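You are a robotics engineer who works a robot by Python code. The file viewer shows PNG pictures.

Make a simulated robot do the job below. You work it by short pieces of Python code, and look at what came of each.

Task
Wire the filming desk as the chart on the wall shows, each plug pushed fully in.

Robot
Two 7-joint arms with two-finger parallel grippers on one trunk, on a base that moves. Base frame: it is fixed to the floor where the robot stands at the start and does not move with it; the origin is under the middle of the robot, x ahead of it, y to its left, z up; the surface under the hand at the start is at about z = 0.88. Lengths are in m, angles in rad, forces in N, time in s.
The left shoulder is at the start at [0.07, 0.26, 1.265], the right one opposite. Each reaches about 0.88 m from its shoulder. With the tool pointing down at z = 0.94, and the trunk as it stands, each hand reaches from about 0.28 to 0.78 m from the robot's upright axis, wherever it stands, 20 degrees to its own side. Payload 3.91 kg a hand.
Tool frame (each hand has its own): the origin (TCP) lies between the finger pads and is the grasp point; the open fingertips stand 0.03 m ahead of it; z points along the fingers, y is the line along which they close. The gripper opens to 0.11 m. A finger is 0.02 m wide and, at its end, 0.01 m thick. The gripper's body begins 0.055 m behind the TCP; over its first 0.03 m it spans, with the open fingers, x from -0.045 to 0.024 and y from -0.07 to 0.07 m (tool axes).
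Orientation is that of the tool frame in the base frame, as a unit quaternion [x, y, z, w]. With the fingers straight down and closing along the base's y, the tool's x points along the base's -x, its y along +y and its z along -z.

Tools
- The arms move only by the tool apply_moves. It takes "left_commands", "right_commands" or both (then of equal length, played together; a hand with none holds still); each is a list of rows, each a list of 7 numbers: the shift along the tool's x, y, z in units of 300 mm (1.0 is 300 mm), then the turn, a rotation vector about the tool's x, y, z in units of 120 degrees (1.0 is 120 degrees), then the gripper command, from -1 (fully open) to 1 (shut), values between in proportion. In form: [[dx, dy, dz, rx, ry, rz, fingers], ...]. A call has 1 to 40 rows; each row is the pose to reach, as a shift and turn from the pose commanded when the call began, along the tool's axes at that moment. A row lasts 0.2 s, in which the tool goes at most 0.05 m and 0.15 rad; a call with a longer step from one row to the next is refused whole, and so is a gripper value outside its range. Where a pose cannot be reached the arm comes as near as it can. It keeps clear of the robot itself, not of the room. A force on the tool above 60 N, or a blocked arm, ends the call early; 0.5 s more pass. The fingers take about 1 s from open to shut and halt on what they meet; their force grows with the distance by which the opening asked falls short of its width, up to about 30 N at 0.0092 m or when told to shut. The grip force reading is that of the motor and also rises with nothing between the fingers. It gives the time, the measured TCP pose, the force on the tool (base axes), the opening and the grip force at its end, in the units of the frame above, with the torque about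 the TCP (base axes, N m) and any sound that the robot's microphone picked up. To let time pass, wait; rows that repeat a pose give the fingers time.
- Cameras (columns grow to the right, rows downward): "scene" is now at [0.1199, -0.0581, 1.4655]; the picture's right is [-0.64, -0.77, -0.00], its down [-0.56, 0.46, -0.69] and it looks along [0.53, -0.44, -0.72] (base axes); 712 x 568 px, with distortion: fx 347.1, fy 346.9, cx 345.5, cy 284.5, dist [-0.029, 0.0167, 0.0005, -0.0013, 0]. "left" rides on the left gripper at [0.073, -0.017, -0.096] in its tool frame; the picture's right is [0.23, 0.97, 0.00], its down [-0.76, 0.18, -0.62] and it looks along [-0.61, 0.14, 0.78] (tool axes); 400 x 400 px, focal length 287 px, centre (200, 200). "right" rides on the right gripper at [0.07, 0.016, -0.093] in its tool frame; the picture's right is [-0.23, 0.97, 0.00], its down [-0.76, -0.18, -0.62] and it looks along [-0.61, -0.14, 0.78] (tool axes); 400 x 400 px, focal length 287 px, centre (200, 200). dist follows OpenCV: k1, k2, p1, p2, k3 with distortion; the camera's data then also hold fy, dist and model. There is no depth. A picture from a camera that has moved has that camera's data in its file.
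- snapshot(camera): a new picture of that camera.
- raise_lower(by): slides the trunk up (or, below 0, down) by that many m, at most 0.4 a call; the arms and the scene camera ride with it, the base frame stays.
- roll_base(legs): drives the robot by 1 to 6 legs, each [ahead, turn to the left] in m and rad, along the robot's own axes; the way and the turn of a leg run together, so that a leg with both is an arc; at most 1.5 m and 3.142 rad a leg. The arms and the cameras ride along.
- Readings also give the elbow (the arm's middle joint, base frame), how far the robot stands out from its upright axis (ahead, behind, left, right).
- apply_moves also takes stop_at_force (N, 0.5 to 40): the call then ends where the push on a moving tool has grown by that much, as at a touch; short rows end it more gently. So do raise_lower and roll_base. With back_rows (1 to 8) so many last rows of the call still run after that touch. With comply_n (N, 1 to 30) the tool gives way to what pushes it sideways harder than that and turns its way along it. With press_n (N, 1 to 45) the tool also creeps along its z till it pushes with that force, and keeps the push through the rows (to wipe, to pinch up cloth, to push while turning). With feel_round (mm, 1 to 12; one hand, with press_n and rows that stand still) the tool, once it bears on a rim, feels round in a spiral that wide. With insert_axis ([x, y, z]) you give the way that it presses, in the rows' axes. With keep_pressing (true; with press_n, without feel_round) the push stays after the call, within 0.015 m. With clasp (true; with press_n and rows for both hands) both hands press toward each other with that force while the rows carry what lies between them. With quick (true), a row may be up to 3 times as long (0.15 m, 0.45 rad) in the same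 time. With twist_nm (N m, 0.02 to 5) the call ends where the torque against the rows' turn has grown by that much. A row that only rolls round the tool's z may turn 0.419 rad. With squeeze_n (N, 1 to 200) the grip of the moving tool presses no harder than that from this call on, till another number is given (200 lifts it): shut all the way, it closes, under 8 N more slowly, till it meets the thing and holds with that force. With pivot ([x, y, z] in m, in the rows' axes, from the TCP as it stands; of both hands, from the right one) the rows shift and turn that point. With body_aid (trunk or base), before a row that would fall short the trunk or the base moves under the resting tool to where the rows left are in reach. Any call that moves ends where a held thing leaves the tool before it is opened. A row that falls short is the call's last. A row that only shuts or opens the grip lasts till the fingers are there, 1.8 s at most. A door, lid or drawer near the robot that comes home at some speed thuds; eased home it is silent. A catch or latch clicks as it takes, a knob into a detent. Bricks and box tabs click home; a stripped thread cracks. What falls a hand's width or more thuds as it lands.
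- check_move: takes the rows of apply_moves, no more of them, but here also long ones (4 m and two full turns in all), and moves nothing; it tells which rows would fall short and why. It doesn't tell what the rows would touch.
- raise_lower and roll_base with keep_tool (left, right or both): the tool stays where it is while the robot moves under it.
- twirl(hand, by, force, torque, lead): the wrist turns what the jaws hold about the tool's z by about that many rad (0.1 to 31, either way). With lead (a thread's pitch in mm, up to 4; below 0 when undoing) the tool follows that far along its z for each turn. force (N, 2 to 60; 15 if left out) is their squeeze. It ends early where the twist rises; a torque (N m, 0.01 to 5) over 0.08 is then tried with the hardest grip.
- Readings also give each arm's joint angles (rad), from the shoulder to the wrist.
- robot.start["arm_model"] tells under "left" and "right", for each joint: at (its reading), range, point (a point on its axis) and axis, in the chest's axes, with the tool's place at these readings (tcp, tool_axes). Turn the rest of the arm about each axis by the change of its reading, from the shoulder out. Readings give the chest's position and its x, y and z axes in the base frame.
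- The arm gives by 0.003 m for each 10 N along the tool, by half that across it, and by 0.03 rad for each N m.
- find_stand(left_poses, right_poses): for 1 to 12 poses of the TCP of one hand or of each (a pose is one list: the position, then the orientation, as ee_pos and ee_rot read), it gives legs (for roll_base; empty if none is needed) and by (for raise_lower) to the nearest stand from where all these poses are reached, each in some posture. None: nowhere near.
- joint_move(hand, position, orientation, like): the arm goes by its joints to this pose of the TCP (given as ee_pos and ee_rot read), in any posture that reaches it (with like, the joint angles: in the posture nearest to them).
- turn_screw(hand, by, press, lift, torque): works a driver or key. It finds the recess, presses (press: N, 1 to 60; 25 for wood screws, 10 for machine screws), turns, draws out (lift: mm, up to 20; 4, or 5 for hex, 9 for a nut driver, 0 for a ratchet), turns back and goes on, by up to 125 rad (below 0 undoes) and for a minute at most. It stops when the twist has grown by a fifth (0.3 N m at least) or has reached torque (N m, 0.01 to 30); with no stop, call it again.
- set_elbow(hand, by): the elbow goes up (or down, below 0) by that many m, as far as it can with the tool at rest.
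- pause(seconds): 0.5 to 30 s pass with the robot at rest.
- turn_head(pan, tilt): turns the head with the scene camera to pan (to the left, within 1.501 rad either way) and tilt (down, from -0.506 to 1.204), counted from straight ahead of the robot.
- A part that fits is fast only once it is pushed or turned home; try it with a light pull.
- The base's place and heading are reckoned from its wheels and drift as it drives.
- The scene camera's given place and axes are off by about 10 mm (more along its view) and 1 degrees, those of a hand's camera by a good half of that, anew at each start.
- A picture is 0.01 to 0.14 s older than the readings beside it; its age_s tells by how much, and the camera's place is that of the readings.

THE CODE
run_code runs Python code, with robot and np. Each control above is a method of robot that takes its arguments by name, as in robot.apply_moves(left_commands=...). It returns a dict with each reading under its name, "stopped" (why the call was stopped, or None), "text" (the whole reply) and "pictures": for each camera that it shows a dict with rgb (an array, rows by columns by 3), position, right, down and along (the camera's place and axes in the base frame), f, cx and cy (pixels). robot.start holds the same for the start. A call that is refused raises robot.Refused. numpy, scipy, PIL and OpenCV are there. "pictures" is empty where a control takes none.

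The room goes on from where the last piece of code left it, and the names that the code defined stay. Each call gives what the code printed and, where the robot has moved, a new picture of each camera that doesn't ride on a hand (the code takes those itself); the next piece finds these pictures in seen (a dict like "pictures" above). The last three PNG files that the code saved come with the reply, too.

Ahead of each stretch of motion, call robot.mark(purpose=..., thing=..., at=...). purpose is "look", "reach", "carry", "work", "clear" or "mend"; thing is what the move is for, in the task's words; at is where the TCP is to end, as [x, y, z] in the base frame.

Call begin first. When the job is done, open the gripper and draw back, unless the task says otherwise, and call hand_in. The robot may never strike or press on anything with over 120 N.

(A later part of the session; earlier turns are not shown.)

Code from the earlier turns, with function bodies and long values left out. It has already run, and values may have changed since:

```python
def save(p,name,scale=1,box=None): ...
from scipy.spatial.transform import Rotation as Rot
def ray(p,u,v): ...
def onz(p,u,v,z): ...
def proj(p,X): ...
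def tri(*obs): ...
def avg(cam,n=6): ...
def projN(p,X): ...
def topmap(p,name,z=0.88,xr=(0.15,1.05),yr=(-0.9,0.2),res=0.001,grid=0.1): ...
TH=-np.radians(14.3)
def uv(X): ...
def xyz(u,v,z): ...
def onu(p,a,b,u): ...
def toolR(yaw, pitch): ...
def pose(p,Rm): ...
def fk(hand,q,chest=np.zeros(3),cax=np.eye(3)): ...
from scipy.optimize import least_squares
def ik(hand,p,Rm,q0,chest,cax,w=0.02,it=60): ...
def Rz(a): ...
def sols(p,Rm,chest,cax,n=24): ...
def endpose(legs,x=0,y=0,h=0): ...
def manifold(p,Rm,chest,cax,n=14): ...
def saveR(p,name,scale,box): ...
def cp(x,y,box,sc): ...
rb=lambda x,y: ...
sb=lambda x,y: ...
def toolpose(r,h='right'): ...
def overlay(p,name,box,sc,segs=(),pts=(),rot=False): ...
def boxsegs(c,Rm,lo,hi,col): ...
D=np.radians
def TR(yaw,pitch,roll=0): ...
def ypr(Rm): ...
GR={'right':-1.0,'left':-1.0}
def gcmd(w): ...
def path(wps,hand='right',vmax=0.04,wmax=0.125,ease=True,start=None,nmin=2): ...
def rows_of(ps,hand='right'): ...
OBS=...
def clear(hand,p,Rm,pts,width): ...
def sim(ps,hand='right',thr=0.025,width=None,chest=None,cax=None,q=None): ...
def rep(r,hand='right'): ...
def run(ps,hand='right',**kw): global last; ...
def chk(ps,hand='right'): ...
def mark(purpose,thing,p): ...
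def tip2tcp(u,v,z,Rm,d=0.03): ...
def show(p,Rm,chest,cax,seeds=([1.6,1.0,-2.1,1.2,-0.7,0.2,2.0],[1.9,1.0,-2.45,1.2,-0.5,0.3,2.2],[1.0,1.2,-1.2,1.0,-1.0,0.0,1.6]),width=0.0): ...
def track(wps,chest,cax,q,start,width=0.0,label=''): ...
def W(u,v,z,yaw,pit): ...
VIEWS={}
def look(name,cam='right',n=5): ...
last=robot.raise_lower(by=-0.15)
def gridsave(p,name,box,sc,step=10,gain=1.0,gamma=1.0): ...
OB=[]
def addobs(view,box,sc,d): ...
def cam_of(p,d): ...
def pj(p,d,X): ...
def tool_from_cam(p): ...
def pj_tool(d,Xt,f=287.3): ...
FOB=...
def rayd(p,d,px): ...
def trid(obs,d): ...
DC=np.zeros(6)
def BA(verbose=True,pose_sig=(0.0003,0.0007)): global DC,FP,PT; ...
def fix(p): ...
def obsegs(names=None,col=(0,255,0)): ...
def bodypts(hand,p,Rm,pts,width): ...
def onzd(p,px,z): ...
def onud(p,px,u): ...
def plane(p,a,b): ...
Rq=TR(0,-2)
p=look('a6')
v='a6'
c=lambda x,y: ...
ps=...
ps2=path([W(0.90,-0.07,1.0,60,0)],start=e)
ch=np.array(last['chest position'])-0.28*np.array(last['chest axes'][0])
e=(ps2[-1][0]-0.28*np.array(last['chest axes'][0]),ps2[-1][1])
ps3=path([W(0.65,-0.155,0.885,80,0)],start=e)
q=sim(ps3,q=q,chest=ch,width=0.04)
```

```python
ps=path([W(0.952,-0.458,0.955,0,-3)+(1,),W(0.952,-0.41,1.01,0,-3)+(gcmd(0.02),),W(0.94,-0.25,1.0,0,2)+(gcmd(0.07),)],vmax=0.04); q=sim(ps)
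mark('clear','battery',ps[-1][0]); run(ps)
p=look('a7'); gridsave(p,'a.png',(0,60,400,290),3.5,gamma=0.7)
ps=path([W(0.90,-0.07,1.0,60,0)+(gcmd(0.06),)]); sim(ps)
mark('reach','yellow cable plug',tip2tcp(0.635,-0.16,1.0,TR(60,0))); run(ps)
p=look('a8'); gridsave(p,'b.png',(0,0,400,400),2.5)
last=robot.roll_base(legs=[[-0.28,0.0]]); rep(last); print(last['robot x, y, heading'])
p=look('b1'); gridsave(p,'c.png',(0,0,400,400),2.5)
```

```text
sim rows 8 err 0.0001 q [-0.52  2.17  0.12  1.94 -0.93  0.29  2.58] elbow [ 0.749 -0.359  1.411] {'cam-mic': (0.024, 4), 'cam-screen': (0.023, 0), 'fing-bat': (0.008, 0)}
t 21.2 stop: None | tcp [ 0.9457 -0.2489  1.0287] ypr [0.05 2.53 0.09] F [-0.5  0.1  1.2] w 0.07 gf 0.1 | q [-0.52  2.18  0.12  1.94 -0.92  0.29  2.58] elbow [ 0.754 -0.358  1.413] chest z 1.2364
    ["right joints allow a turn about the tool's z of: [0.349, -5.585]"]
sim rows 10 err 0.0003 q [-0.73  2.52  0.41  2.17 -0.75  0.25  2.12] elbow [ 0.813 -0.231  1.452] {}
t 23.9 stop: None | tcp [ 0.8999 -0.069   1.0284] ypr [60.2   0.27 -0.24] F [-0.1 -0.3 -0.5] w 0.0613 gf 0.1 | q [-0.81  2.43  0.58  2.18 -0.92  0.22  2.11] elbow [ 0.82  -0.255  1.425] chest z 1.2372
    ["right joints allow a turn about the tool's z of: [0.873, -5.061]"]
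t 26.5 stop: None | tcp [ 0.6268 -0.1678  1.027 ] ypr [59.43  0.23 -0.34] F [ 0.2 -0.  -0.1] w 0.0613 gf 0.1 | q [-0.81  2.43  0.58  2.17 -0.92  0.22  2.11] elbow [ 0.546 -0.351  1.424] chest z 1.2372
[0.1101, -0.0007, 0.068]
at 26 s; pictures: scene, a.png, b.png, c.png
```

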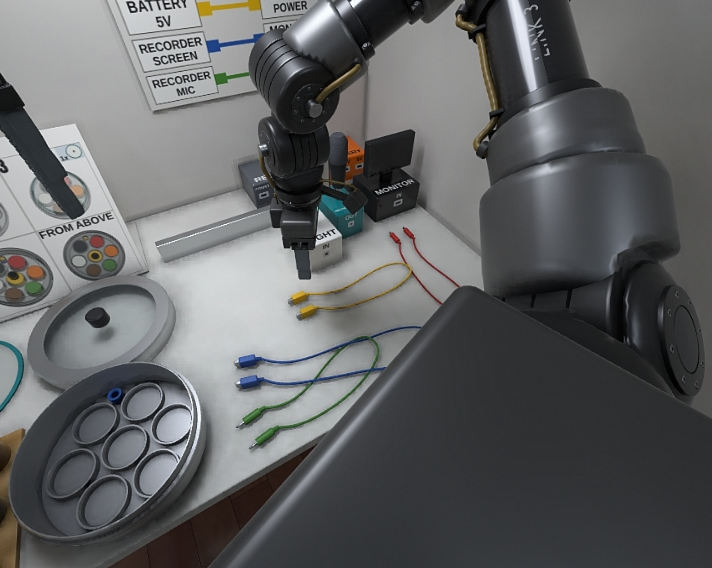

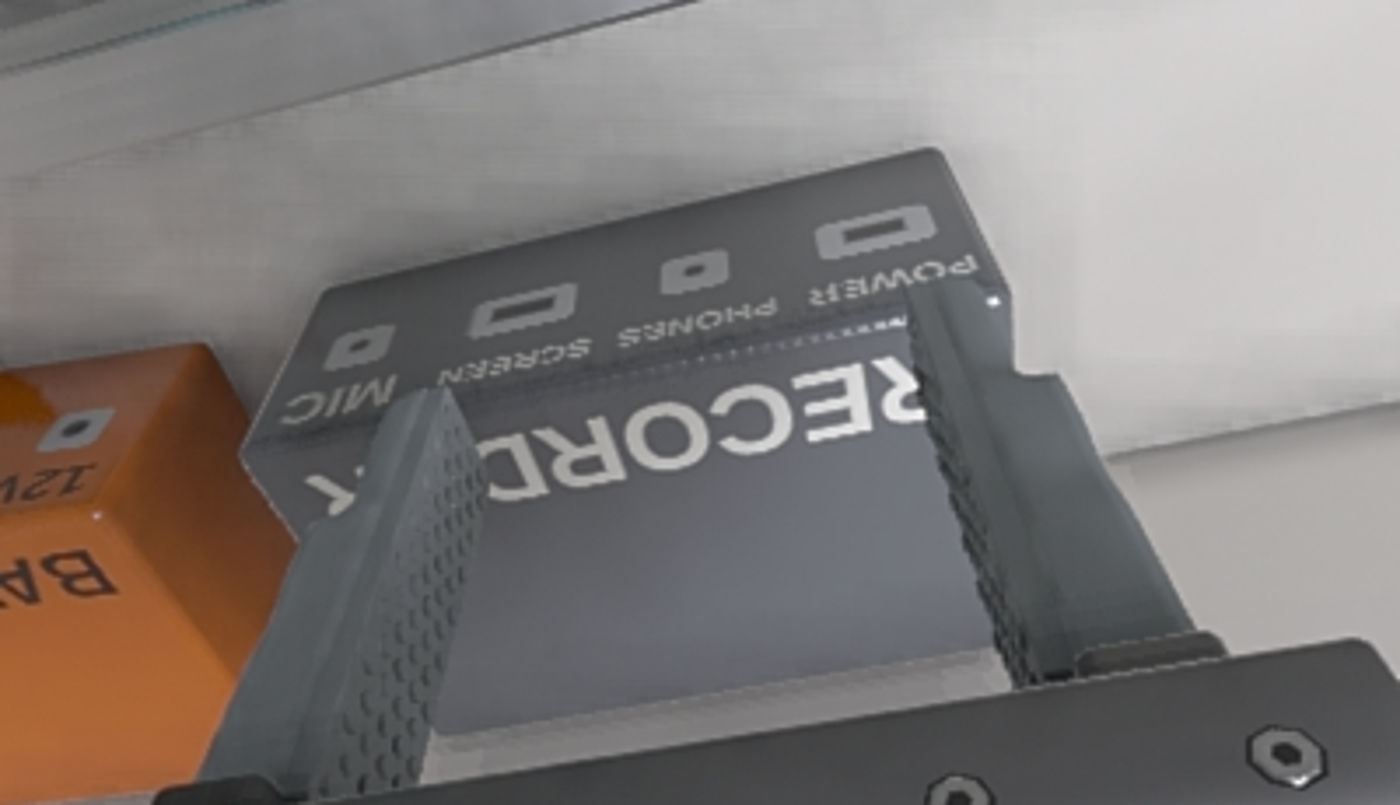

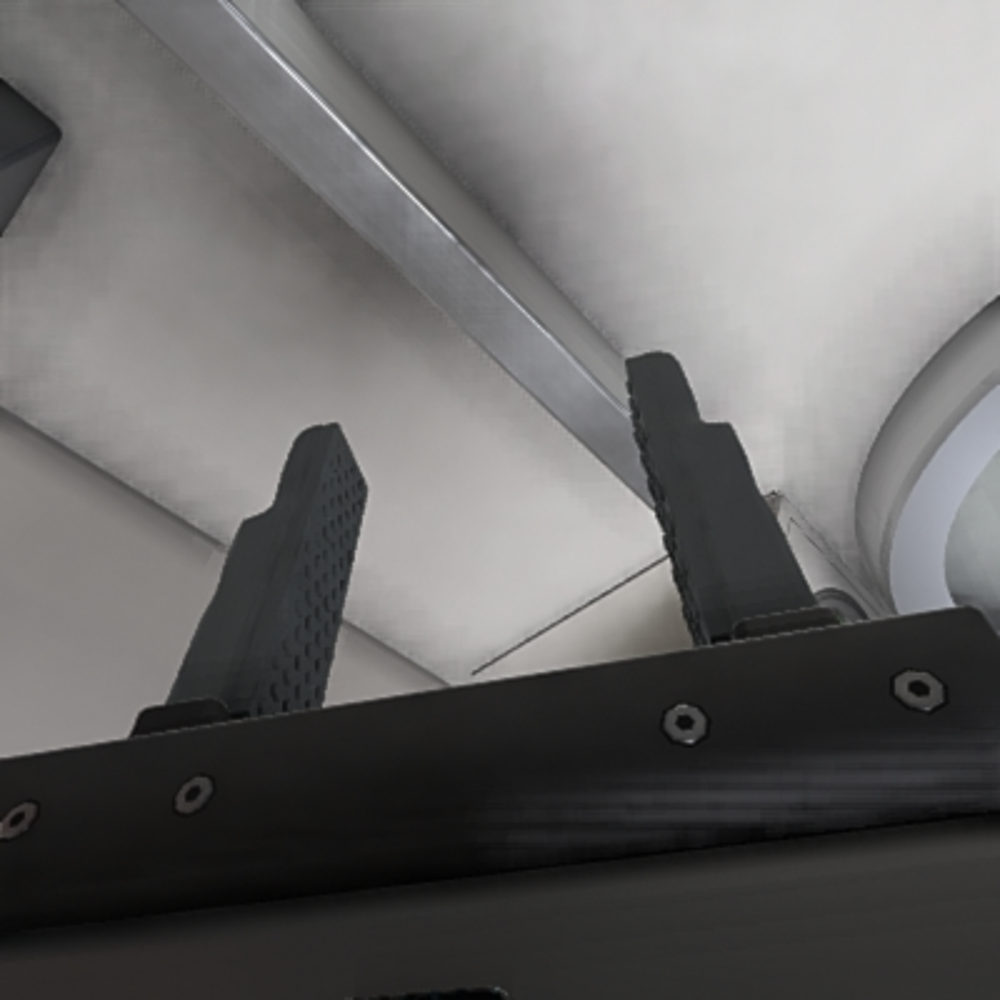

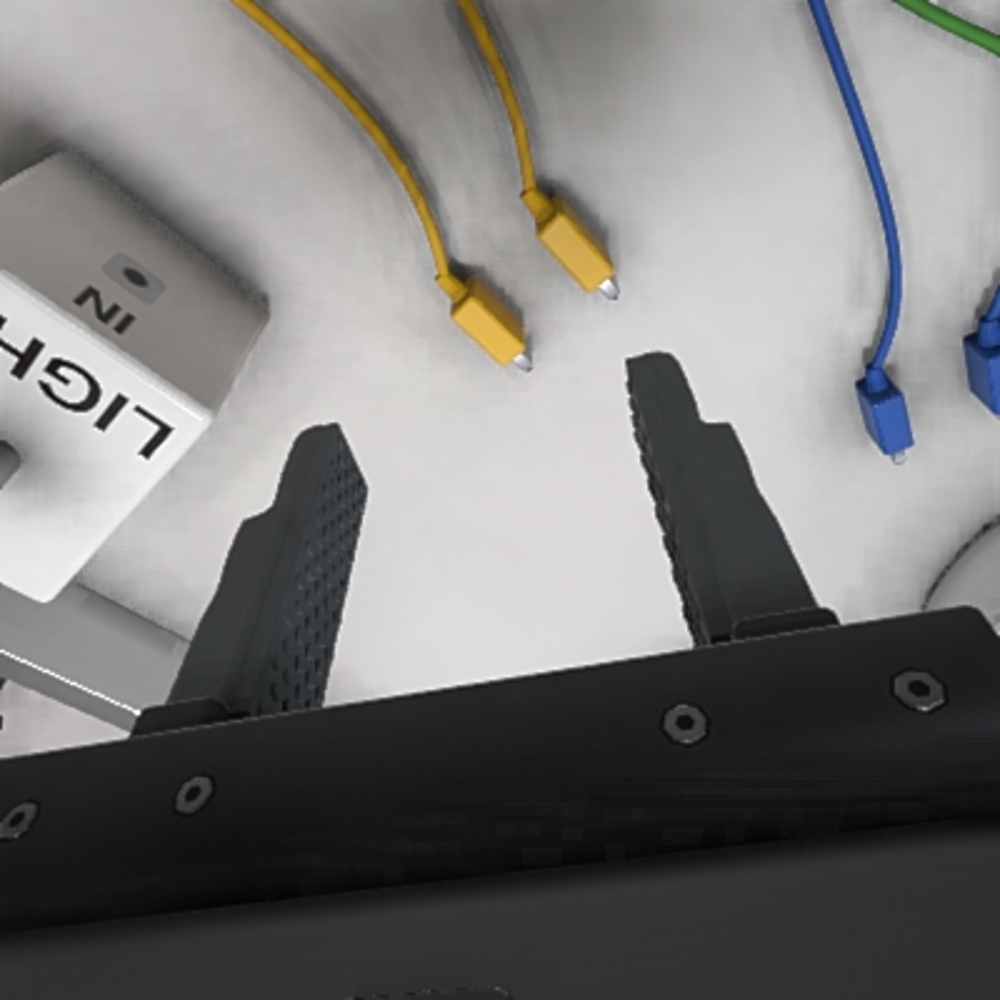

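```python
p=look('b1',n=10); gridsave(p,'a.png',(165,65,265,160),11,gamma=0.9)
gridsave(p,'b.png',(320,110,400,200),11,gamma=0.8)
S3=avg('scene',10); gridsave(S3,'c.png',(220,280,340,400),9)
```

```text
at 26 s; pictures: a.png, b.png, c.png
```

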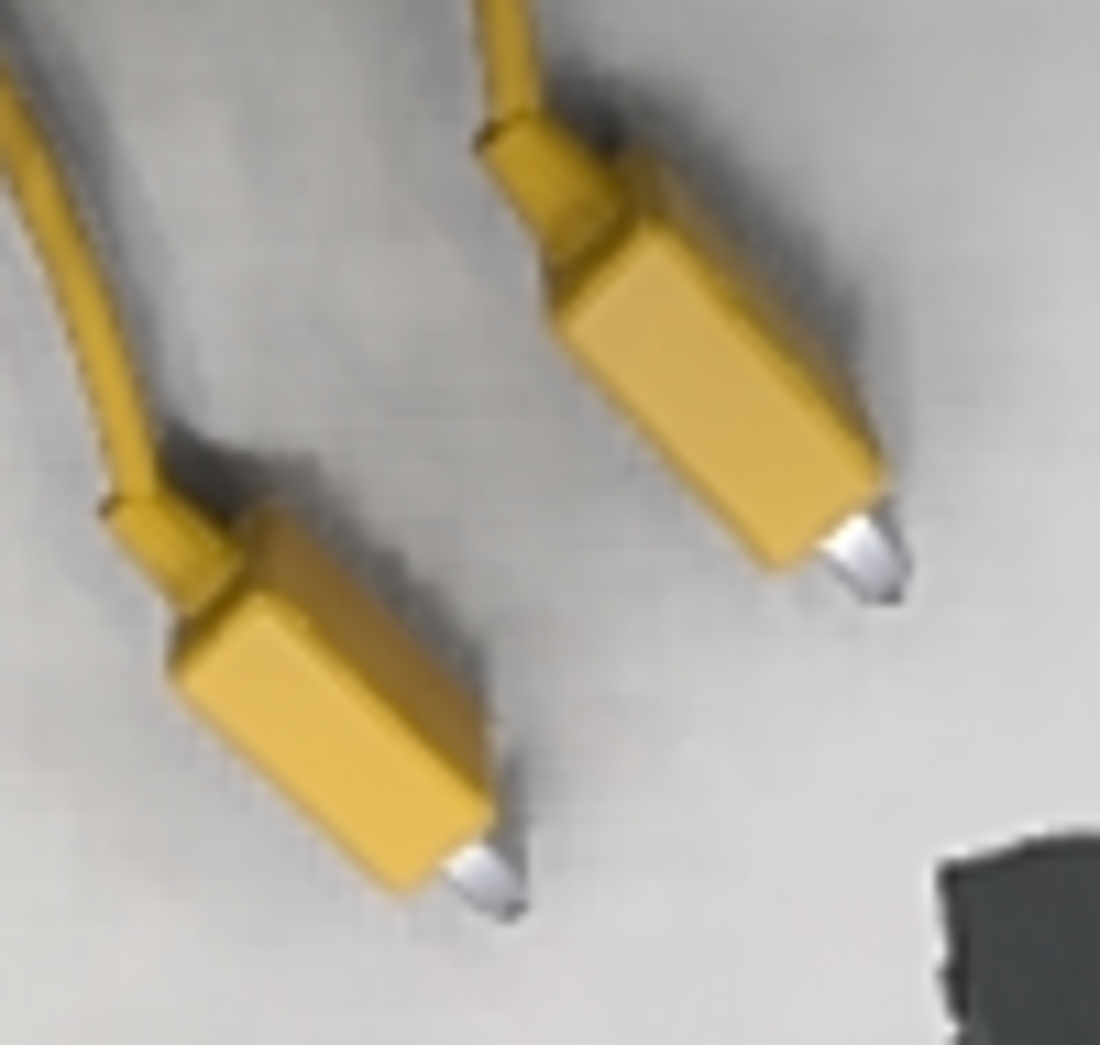

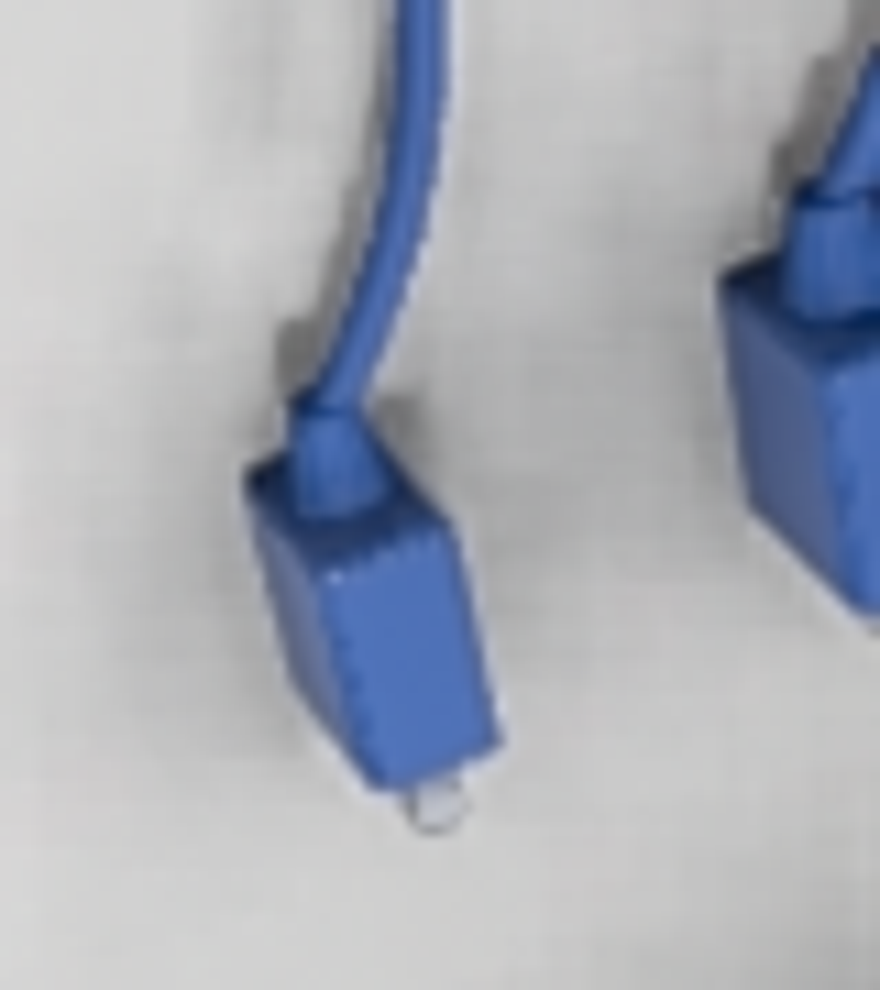

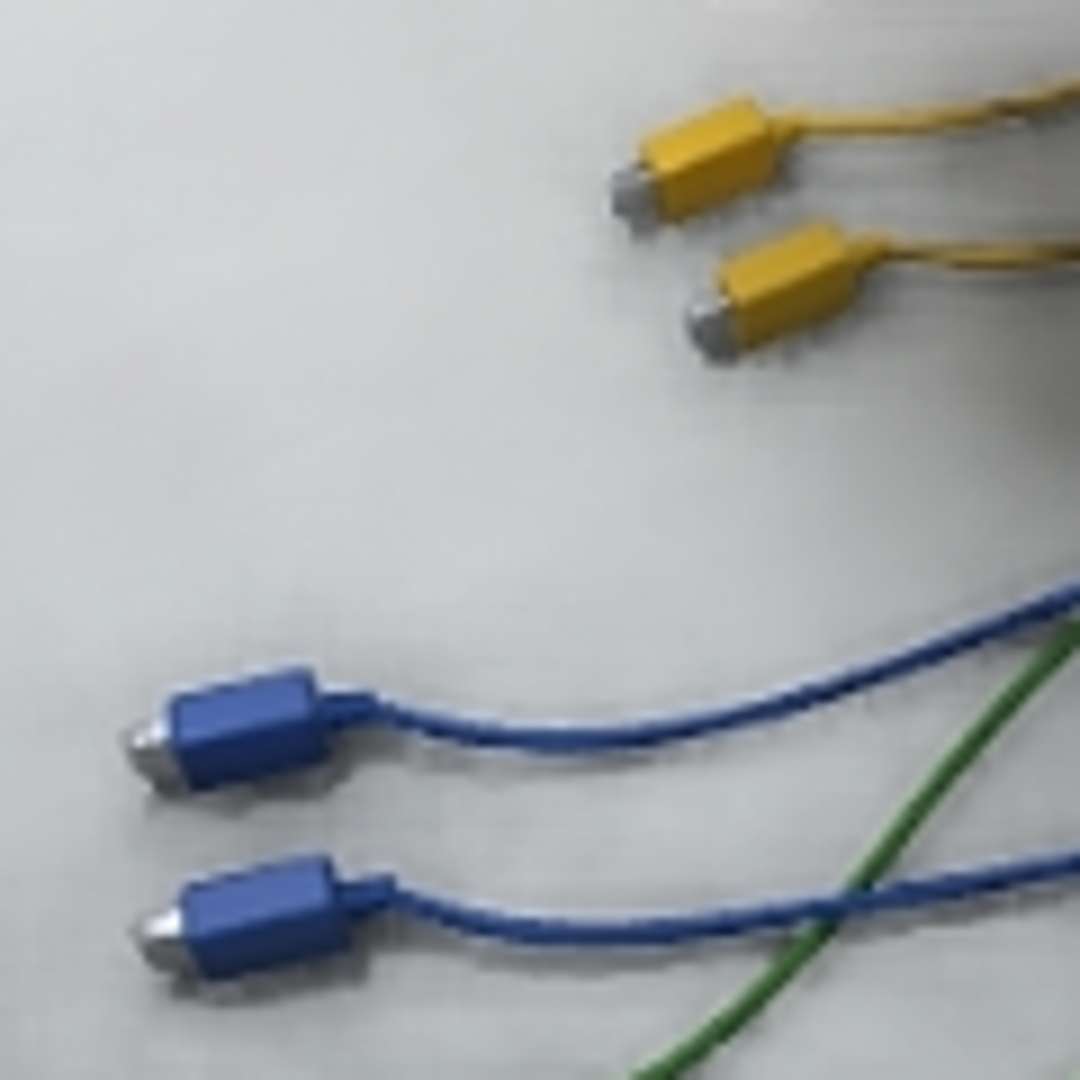

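```python
addobs('a7',(0,60),3.5,{'mic0':(360,348),'scr0':(523,310),'pho0':(694,272),'pow0':(875,232),'O0':(666,434),'rflb0':(938,147),'rfrb0':(323,287)})
addobs('a4',(100,120),4.5,{'12v0':(808,235),'5v0':(260,284),'B0':(964,550),'Y0':(167,601),'bflb0':(887,122),'bfrb0':(178,189),'rfrb0':(1127,128)})
addobs('a3',(130,50),5,{'rfrb0':(726,270)})
addobs('a2',(130,20),5,{'rfrb0':(633,290),'rflb0':(1167,154)})
addobs('a1',(30,10),5,{'rfrb0':(581,401),'rflb0':(1035,439)})
addobs('a8',(0,0),2.5,{'rflb0':(63,133)})
addobs('a5',(100,120),4.5,{'rfrb0':(1119,90)})
FOB+=[(0.0613,+1,'n',(165+938/11,65+868/11)),(0.0613,-1,'n',(338/2.5,422/2.5)),(0.0613,-1,'f',(368/2.5,488/2.5)),(0.0,+1,'n',(100+437/4.5,120+158/4.5))]
BA()
```

```text
rms 0.8333034932056055 d [ 0.0014 -0.0054 -0.0193 -0.0074  0.0037  0.0139] sd [0.0003 0.0007 0.0014 0.0014 0.0018 0.0013] finger [0.0096 0.0303 0.0016]
12v0 [ 0.9584 -0.4126  0.9201] [0.0009 0.0005 0.0021]
5v0 [ 0.9482 -0.488   0.9205] [0.0009 0.0009 0.0024]
9v0 [ 0.9536 -0.4504  0.9195] [0.001  0.0008 0.0034]
B0 [ 0.9859 -0.4038  0.9566] [0.0009 0.0005 0.0017]
O0 [ 0.9891 -0.2617  0.9562] [0.0009 0.0005 0.0017]
Y0 [ 0.9736 -0.5042  0.9545] [0.0008 0.0008 0.0018]
bbl0 [ 1.0754 -0.406   0.9507] [0.0016 0.0008 0.0028]
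bbr0 [ 1.059  -0.525   0.9516] [0.0016 0.0016 0.0032]
bflb0 [ 0.9618 -0.3923  0.8825] [0.0009 0.0005 0.0022]
bfrb0 [ 0.9471 -0.5083  0.8808] [0.0009 0.0012 0.0031]
mic0 [ 0.971  -0.3345  0.9209] [0.0007 0.0006 0.0017]
pho0 [ 0.9708 -0.2501  0.921 ] [0.0009 0.0005 0.0018]
pow0 [ 0.9703 -0.2078  0.9223] [0.0011 0.0005 0.0022]
rbl0 [ 1.0844 -0.1846  0.9528] [0.0022 0.0011 0.0034]
rflb0 [ 0.9717 -0.1864  0.8842] [0.0012 0.0004 0.0025]
rfrb0 [ 0.9718 -0.3553  0.883 ] [0.0007 0.0005 0.0016]
scr0 [ 0.9706 -0.2922  0.9212] [0.0008 0.0005 0.0018]
[-0.2 -0.2 -0.5 -2.2  0.7 -0.4  0.6 -0.7  0.6  0.7 -0.7 -0.2 -0.1  2.2  1.3 -0.9 -0.4  0.2 -0.2  0.4 -4.7  1.3]
at 26 s; pictures: none, as the robot has not moved
```

```python
FOB[-1]=(0.0,0,'n',FOB[-1][3])
FC=287.3
def rayd(p,d,px):
    o,Rc=cam_of(p,d); v=Rc@np.array([(px[0]-200)/FC,(px[1]-200)/FC,1]); return o,v/np.linalg.norm(v)
def pj(p,d,X):
    o,Rc=cam_of(p,d); c=Rc.T@(X-o); return 200+FC*c[:2]/c[2]
def fix(p):
    q=dict(p); o,Rc=cam_of(p,DC); q['position']=o; q['right'],q['down'],q['along']=Rc.T; q['cx']=p['cx']-0.5; q['cy']=p['cy']-0.5; q['f']=FC; return q
def BA(verbose=True,pose_sig=(0.0005,0.001),fs=8.0):
    global DC,PT,FP,FC,VE
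    names=sorted({n for v,n,px in OB if sum(m==n for _,m,_ in OB)>1}); vs=sorted({v for v,n,px in OB})
    X0=[trid([(VIEWS[v],px) for v,m,px in OB if m==n],DC) for n in names]; k0=10
    def res(x):
        d=x[:6]; fa,fz,fy=x[6:9]; f=287.3+x[9]*1000; E=x[k0:k0+6*len(vs)].reshape(-1,6); X=x[k0+6*len(vs):].reshape(-1,3)
        cams={v:cam_of(VIEWS[v],d+E[i]) for i,v in enumerate(vs)}
        r=[d[:3]/np.array([0.004,0.004,0.008]),d[3:]/0.008,[(fa-0.009)/0.001,(fz-0.03)/0.001,fy/0.001,(f-287.3)/fs],(E[:,:3]/pose_sig[0]).ravel(),(E[:,3:]/pose_sig[1]).ravel()]
        for v,n,px in OB:
            if n in names:
                o,Rc=cams[v]; c=Rc.T@(X[names.index(n)]-o); r.append((200+f*c[:2]/c[2]-px)/0.4)
        for w,s,k,px in FOB: r.append((pj_tool(d,[fa if k=='n' else -fa,s*(w/2+fy),fz],f)-np.array(px))/0.6)
        return np.concatenate([np.ravel(a) for a in r])
    x0=np.r_[DC,0.009,0.03,0,(FC-287.3)/1000,np.zeros(6*len(vs)),np.ravel(X0)]
    so=least_squares(res,x0,x_scale=1e-3,loss='soft_l1',f_scale=2)
    DC=so.x[:6]; FP=so.x[6:9]; FC=287.3+so.x[9]*1000; PT=dict(zip(names,so.x[k0+6*len(vs):].reshape(-1,3))); VE=dict(zip(vs,so.x[k0:k0+6*len(vs)].reshape(-1,6)))
    cov=np.linalg.inv(so.jac.T@so.jac); sd=np.sqrt(np.diag(cov))
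    print('cost',so.cost,'rms',np.sqrt(np.mean(so.fun**2)),'d',DC,'sd',sd[:6],'finger',FP,'f',FC,sd[9]*1000)
    if verbose:
        for i,n in enumerate(names): print(n,uv(PT[n]),sd[k0+6*len(vs)+3*i:][:3])
        print(np.round(so.fun[-2*len(FOB):],1))
BA(verbose=False,fs=0.01); BA()
for v in VE: print(v,VE[v])
```

```text
cost 55.11655292732023 rms 0.9471338185694319 d [ 0.0014 -0.0052 -0.0175 -0.0066  0.0036  0.0138] sd [0.0004 0.0007 0.0015 0.002  0.0023 0.0015] finger [0.0095 0.0299 0.001 ] f 287.29992346244956 0.009999916581043424
cost 54.38950615879318 rms 0.9433593663266503 d [ 0.0014 -0.0056 -0.0162 -0.0089  0.0043  0.0137] sd [0.0004 0.0008 0.0018 0.0028 0.0023 0.0015] finger [0.0095 0.0299 0.0009] f 285.4017027426045 1.5776665003890453
12v0 [ 0.9596 -0.4128  0.9182] [0.001  0.0006 0.0021]
5v0 [ 0.9494 -0.4884  0.9185] [0.0009 0.0009 0.0025]
9v0 [ 0.9548 -0.4507  0.9179] [0.0011 0.0009 0.0034]
B0 [ 0.9872 -0.4039  0.9546] [0.001  0.0006 0.0018]
O0 [ 0.9903 -0.2614  0.9547] [0.001  0.0006 0.0018]
Y0 [ 0.975  -0.5047  0.9524] [0.0009 0.0009 0.0019]
bbl0 [ 1.0766 -0.4061  0.9497] [0.0017 0.0009 0.0029]
bbr0 [ 1.0602 -0.5254  0.9505] [0.0017 0.0016 0.0033]
bflb0 [ 0.963  -0.3924  0.8807] [0.001  0.0006 0.0023]
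bfrb0 [ 0.9483 -0.5087  0.8789] [0.001  0.0013 0.0032]
mic0 [ 0.9721 -0.3344  0.9193] [0.0009 0.0007 0.0018]
pho0 [ 0.9719 -0.2499  0.9195] [0.001  0.0006 0.0019]
pow0 [ 0.9714 -0.2075  0.9209] [0.0012 0.0007 0.0023]
rbl0 [ 1.0859 -0.1839  0.9514] [0.0023 0.0013 0.0035]
rflb0 [ 0.9729 -0.1858  0.8822] [0.0013 0.0006 0.0026]
rfrb0 [ 0.973  -0.3554  0.8811] [0.0008 0.0006 0.0017]
scr0 [ 0.9718 -0.292   0.9196] [0.0009 0.0006 0.0019]
[ 0.2 -0.3 -0.3 -2.1  0.3 -0.4  0.3 -0.6 -0.1  0.8 -0.3 -0.3  0.4  2.1  0.5 -0.7  0.2 -0.   0.4  0.2 -9.7  2.3]
a1 [-0.0002  0.0001  0.     -0.0001 -0.0005  0.0003]
a2 [ 0.0002  0.0004  0.0001 -0.0007  0.0002  0.0008]
a3 [-0.0001 -0.0004 -0.0002  0.0006 -0.     -0.0007]
a4 [ 0.0005 -0.0002 -0.0001  0.0001  0.0005 -0.0001]
a5 [-0.0004  0.0003  0.0003 -0.0003 -0.0004  0.0001]
a7 [ 0.0004  0.0001  0.     -0.0002  0.0005 -0.0001]
a8 [ 0.0001 -0.0005 -0.0002  0.0005 -0.      0.0003]
at 26 s; pictures: none, as the robot has not moved
```

```python
FOB.pop(); BA(verbose=False,fs=1.0)
ZT=0.880
p=VIEWS['b1']; c=lambda x,y:(165+x/11,65+y/11)
def vert(p,foot,top,z=ZT):
    F=onzd(p,foot,z); o,v=rayd(p,DC,top); t=((F-o)[:2]@v[:2])/(v[:2]@v[:2]); return F,o+t*v
print([uv(x) for x in vert(p,c(272,503),c(262,588))]); print([uv(x) for x in vert(p,c(635,152),c(652,218))])
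def plugtop(p,cs,z):
    X=np.array([uv(onzd(p,q,z)) for q in cs]); ax=(X[2]+X[3]-X[0]-X[1])/2; wd=(X[1]+X[2]-X[0]-X[3])/2
    print('center',X.mean(0),'yaw',np.degrees(np.arctan2(ax[1],ax[0])),'len',np.linalg.norm(ax),'wid',np.linalg.norm(wd)); return X.mean(0),np.degrees(np.arctan2(ax[1],ax[0]))
y1=plugtop(p,[c(168,668),c(262,588),c(497,815),c(402,897)],0.899)
y2=plugtop(p,[c(555,322),c(652,218),c(888,478),c(778,575)],0.899)
print('boot',uv(onzd(p,c(130,500),0.8895)),'tip',uv(onzd(p,c(515,915),0.895)))
c2=lambda x,y:(320+x/11,110+y/11)
print([uv(x) for x in vert(p,c2(245,470),c2(322,580))])
b1=plugtop(p,[c2(322,580),c2(452,522),c2(503,742),c2(372,792)],0.901)
print('light',uv(onzd(p,(134/2.5,277/2.5),0.919)),uv(onzd(p,(268/2.5,300/2.5),ZT)),uv(onzd(p,(62/2.5,149/2.5),ZT)))
```

```text
cost 36.58465921934536 rms 0.6344148965651061 d [ 0.0016 -0.0054 -0.0168 -0.0075  0.0032  0.0139] sd [0.0004 0.0007 0.0016 0.0022 0.0023 0.0015] finger [0.0095 0.0299 0.0009] f 286.6965286409959 0.8885491614510599
[array([ 0.6406, -0.162 ,  0.88  ]), array([ 0.6409, -0.1623,  0.8968])]
[array([ 0.6015, -0.1619,  0.88  ]), array([ 0.6013, -0.1618,  0.8957])]
center [ 0.6454 -0.1499  0.899 ] yaw 88.74933818310815 len 0.026755512474821785 wid 0.010202453368678957
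center [ 0.6059 -0.1493  0.899 ] yaw 89.27201546488017 len 0.026290036994813297 wid 0.01028085910808656
boot [ 0.6455 -0.1725  0.8895] tip [ 0.6469 -0.1271  0.895 ]
[array([ 0.5635, -0.0261,  0.88  ]), array([ 0.564 , -0.0261,  0.8981])]
center [ 0.5623 -0.0154  0.901 ] yaw 74.25245598405522 len 0.025303018506776416 wid 0.010872695368415784
light [ 0.7016 -0.2439  0.919 ] [ 0.7003 -0.2085  0.88  ] [ 0.7042 -0.2834  0.88  ]
at 26 s; pictures: none, as the robot has not moved
```

```python
OBS['lightbase']=((0.698,-0.29,0.88),(0.815,-0.2,0.955)); OBS['lightpanel']=((0.74,-0.29,0.95),(0.78,-0.2,1.127))
g=gcmd(0.03)
ps=path([W(0.650,-0.153,0.93,88.7,5)+(g,),W(0.651,-0.152,0.893,88.7,5)+(g,)],vmax=0.03); sim(ps); chk(ps)
mark('reach','yellow cable plug',ps[-1][0]); run(ps)
p=look('b2'); gridsave(p,'a.png',(120,80,320,260),5.5,gamma=0.8)
```

```text
sim rows 7 err 0.0002 q [-1.1   2.43  0.55  2.02 -0.72  0.06  1.48] elbow [ 0.588 -0.339  1.349] {'fing-table': (0.013, 6)}
every row is in reach
t 29.1 stop: None | tcp [ 0.6475 -0.1544  0.9251] ypr [88.67  5.02 -0.21] F [ 0.6 -0.7  0. ] w 0.0305 gf 0.0 | q [-1.09  2.43  0.54  2.03 -0.7   0.05  1.49] elbow [ 0.586 -0.336  1.351] chest z 1.2373
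    ["right joints allow a turn about the tool's z of: [1.396, -4.538]"]
at 29 s; pictures: scene, a.png
```

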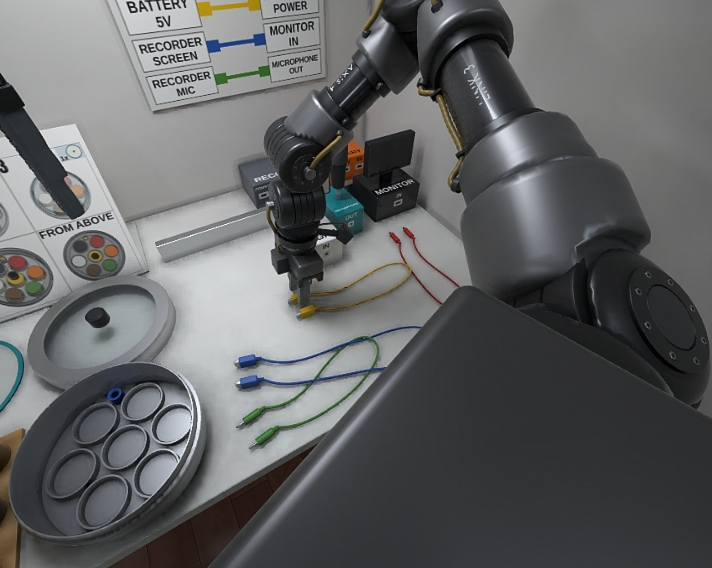

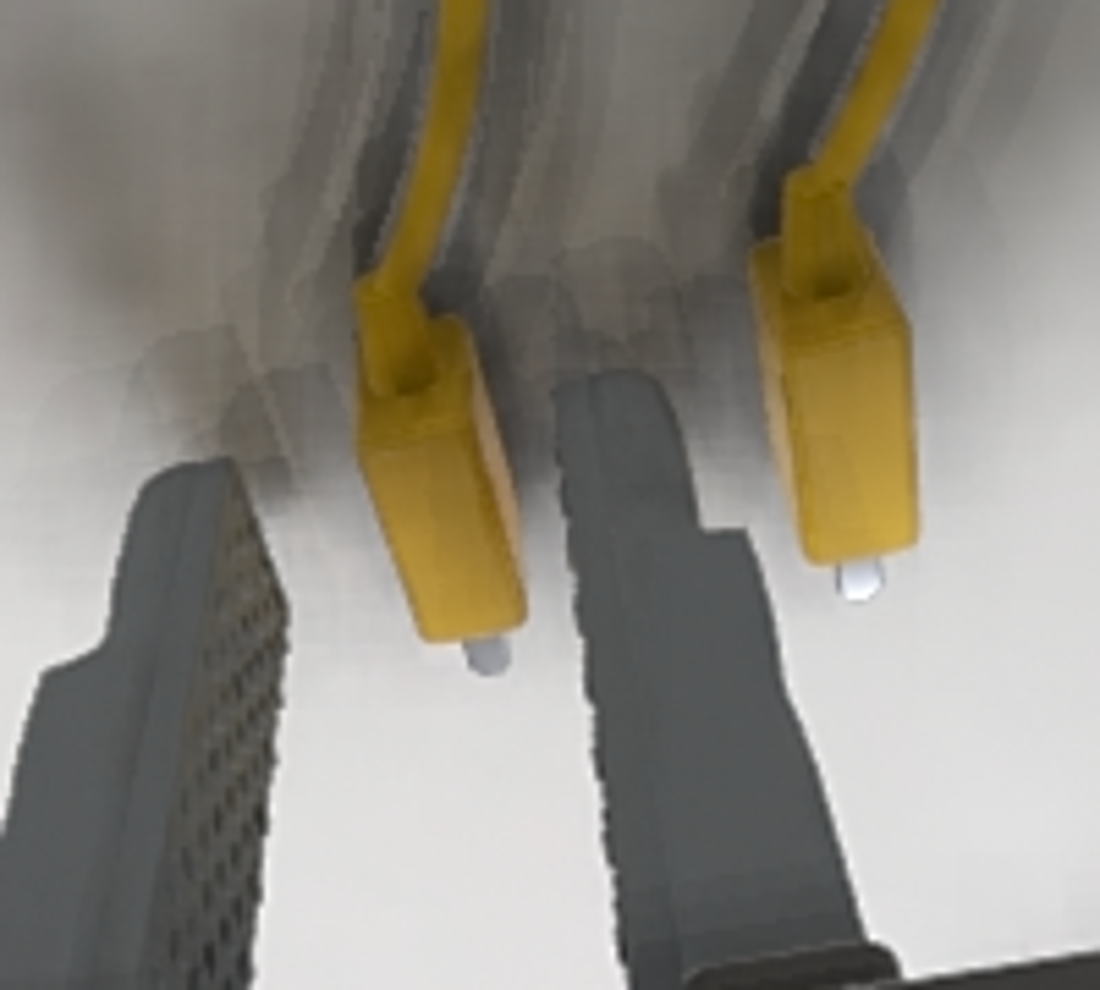

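```python
addobs('b1',(165,65),11,{'y1rr':(168,668),'y1rl':(262,588),'y1fl':(497,815),'y1fr':(402,897),'y1brl':(272,503),'y2rr':(555,322),'y2rl':(652,218),'y2fl':(888,478),'y2fr':(778,575),'y2brl':(635,152)})
addobs('b2',(120,80),5.5,{'y1rr':(358,452),'y1rl':(472,425),'y1fl':(529,625),'y1fr':(420,645),'y1brl':(466,315),'y2rr':(788,350),'y2rl':(912,325),'y2fl':(920,543),'y2fr':(806,567)})
FOB+=[(0.0305,+1,'n',(120+556/5.5,80+383/5.5)),(0.0305,-1,'n',(120+231/5.5,80+457/5.5)),(0.0305,-1,'f',(120+290/5.5,80+612/5.5))]
BA(verbose=False,fs=1.0)
for n in PT:
    if n[0]=='y': print(n,uv(PT[n]))
def tips(view):
    t,Rt=tool_from_cam(VIEWS[view]); return uv(t+0.03*Rt[:,2])
print(tips('b2'),uv(tool_from_cam(VIEWS['b2'])[0]),uv(fk('right',last['right_joint angles'],np.array(last['chest position']),np.array(last['chest axes']).T)[0]))
```

```text
cost 43.61245986847099 rms 0.6159394543555284 d [ 0.0016 -0.0055 -0.0168 -0.007   0.0031  0.0139] sd [0.0004 0.0007 0.0013 0.0022 0.0022 0.0015] finger [0.0096 0.03   0.0009] f 286.6704940639751 0.8876462428298503
y1brl [ 0.6382 -0.1643  0.8852]
y1fl [ 0.6388 -0.1385  0.9025]
y1fr [ 0.6502 -0.1378  0.9011]
y1rl [ 0.6382 -0.165   0.9042]
y1rr [ 0.6484 -0.1652  0.9044]
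y2fl [ 0.5999 -0.1381  0.9023]
y2fr [ 0.6108 -0.1376  0.9016]
y2rl [ 0.5998 -0.1648  0.9044]
y2rr [ 0.6099 -0.1634  0.9019]
[ 0.647  -0.1507  0.8942] [ 0.6469 -0.1534  0.9241] [ 0.6473 -0.1546  0.9242]
at 29 s; pictures: none, as the robot has not moved
```

```python
def rel(ds,hand='right',g=None,vmax=0.04,**k):
    # waypoints given as shifts (du,dv,dz[,grip]) from the present pose, same orientation
    p,Rm=toolpose(last,hand)
    return path([(p+xyz(*d[:3]),Rm,(d[3] if len(d)>3 else (GR[hand] if g is None else g))) for d in ds],hand,vmax=vmax,**k)
ps=rel([(0.006,0,0),(0.013,0,0.004),(0.021,0,0.006)],vmax=0.006,ease=False)
mark('work','yellow cable plug (tip it flat to match the socket)',ps[-1][0]); run(ps)
p=look('b3'); gridsave(p,'a.png',(120,80,320,260),5.5,gamma=0.8)
```

```text
t 30.4 stop: None | tcp [ 0.6696 -0.1541  0.9303] ypr [88.68  5.   -0.05] F [ 0.2 -0.5 -0.8] w 0.0305 gf 0.1 | q [-1.08  2.45  0.54  1.95 -0.71  0.12  1.46] elbow [ 0.589 -0.332  1.354] chest z 1.2373
    ["right joints allow a turn about the tool's z of: [1.571, -4.363]"]
at 30 s; pictures: scene, a.png
```

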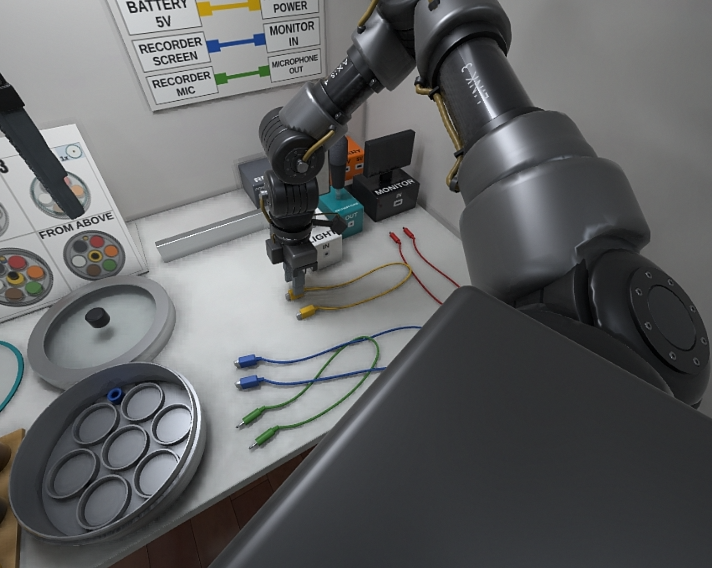

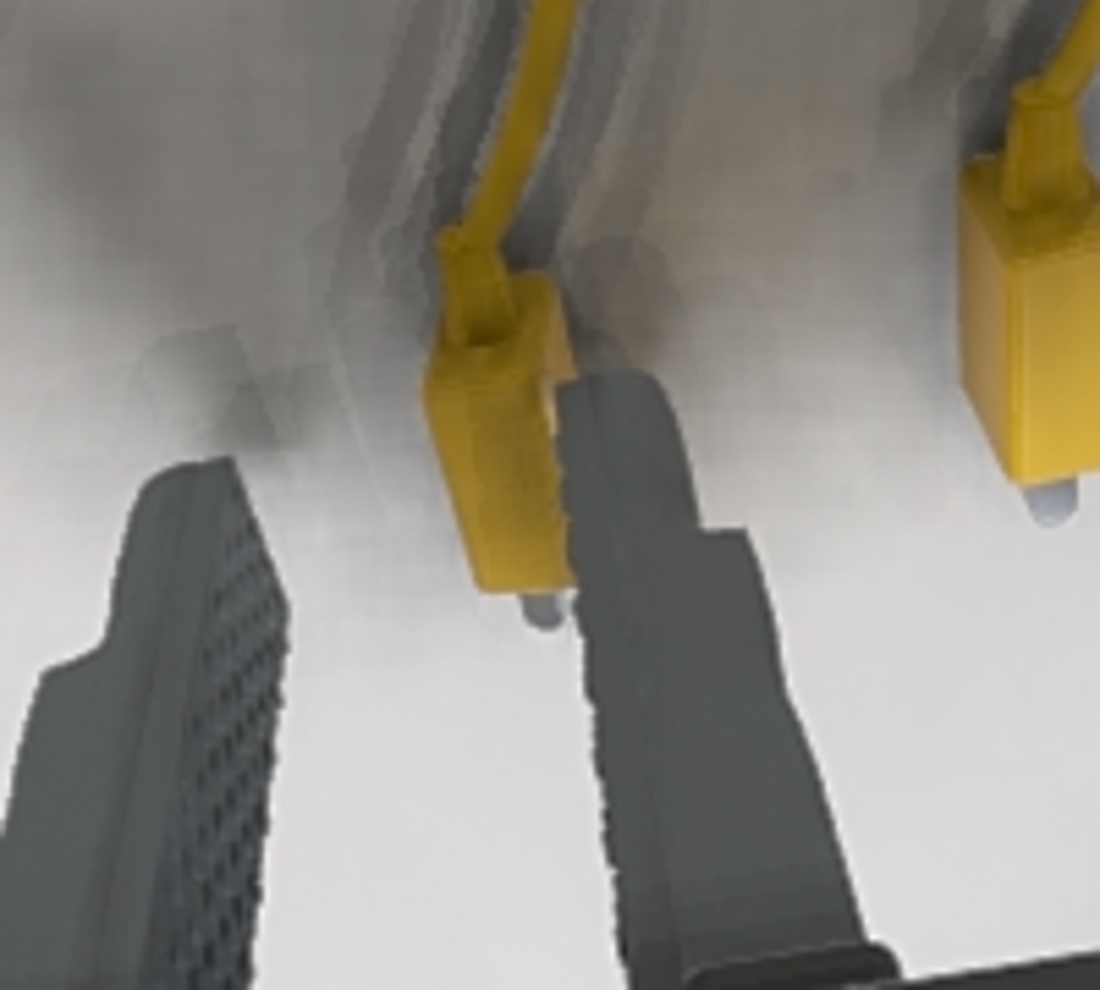

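```python
addobs('b3',(120,80),5.5,{'y2rl':(1015,262),'y2fl':(1008,484),'y2brl_':(962,162)})
addobs('b2',(120,80),5.5,{'y2brl_':(752,243)})
BA(verbose=False,fs=1.0)
for n in PT:
    if n[:2]=='y2': print(n,uv(PT[n]))
def PR(yaw,roll,pitch=0): # plug axes: x forward, y left, z up (before roll)
    return Rz(TH+D(yaw))@Rot.from_rotvec([0,-D(pitch),0]).as_matrix()@Rot.from_rotvec([D(roll),0,0]).as_matrix()
def fitbox(view,obs,x0,dims,box,sc,free_z=None):
    p=VIEWS[view]
    def res(x):
        c=xyz(*x[:3]);Rm=PR(x[3],x[4]); return np.concatenate([(pj(p,DC,c+Rm@(np.array(s)*np.array(dims)/2))-(np.array(box)+np.array(px)/sc)) for s,px in obs]+[[(x[2]-x0[2])/0.002]])
    so=least_squares(res,x0,x_scale=[1e-3,1e-3,1e-3,1,1]); print(so.x,np.round(so.fun,1)); return so.x
dims=(0.027,0.011,0.018)
x=fitbox('b2',[((-1,-1,1),(358,452)),((-1,1,1),(472,425)),((1,1,1),(529,625)),((1,-1,1),(420,645)),((-1,1,-1),(466,315))],[0.645,-0.15,0.892,89,0],dims,(120,80),5.5)
x=fitbox('b3',[((-1,-1,1),(422,397)),((-1,1,1),(540,385)),((1,1,1),(585,588)),((1,-1,1),(480,593)),((-1,1,-1),(550,271))],[0.655,-0.15,0.893,89,15],dims,(120,80),5.5)
print(tips('b3'))
```

```text
cost 116.31887794417106 rms 1.5267677898447676 d [ 0.0016 -0.0055 -0.017  -0.0082  0.0034  0.0138] sd [0.0004 0.0007 0.0013 0.0022 0.0022 0.0014] finger [0.0096 0.0298 0.0009] f 286.5597761608833 0.9045371885013382
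y2brl_ [ 0.6182 -0.2048  0.9527]
y2fl [ 0.6012 -0.1357  0.8995]
y2fr [ 0.6121 -0.1357  0.8996]
y2rl [ 0.601  -0.163   0.9016]
y2rr [ 0.6112 -0.1618  0.9   ]
[ 0.6444 -0.1489  0.8904 88.3349  0.5201] [-0.3 -1.1 -0.  -0.5 -0.3  0.9  0.8  0.8 -0.1  0.3 -0.8]
[ 0.6605 -0.1495  0.8918 88.1552  8.8864] [ 0.2 -0.8 -0.5 -1.1 -0.1  0.4  0.4  1.1  0.2  0.6 -0.6]
[ 0.6709 -0.1511  0.9001]
at 30 s; pictures: none, as the robot has not moved
```

```python
OB=[o for o in OB if not(o[0]=='b3' or o[1]=='y2brl_')]
addobs('b3',(120,80),5.5,{'y2rr':(1015,262),'y2fr':(1008,484),'y2brr':(962,162)})
addobs('b2',(120,80),5.5,{'y2brr':(752,243)})
BA(verbose=False,fs=1.0)
for n in PT:
    if n[:2]=='y2': print(n,uv(PT[n]))
S4=avg('scene',8)
gridsave(S3,'a.png',(275,250,425,335),8); gridsave(S4,'b.png',(275,250,425,335),8)
gridsave(VIEWS['b3'],'c.png',(175,110,245,205),11,gamma=0.7)
```

```text
cost 48.78017509053721 rms 0.6359596342101715 d [ 0.0016 -0.0055 -0.0169 -0.0077  0.0034  0.0138] sd [0.0004 0.0007 0.0013 0.0022 0.0022 0.0014] finger [0.0096 0.0299 0.0009] f 286.5853901342001 0.8992126540019342
y2brr [ 0.6106 -0.1627  0.8817]
y2fl [ 0.6005 -0.1368  0.9005]
y2fr [ 0.6116 -0.1361  0.8996]
y2rl [ 0.6003 -0.1637  0.9025]
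y2rr [ 0.6107 -0.1622  0.8997]
at 30 s; pictures: a.png, b.png, c.png
```

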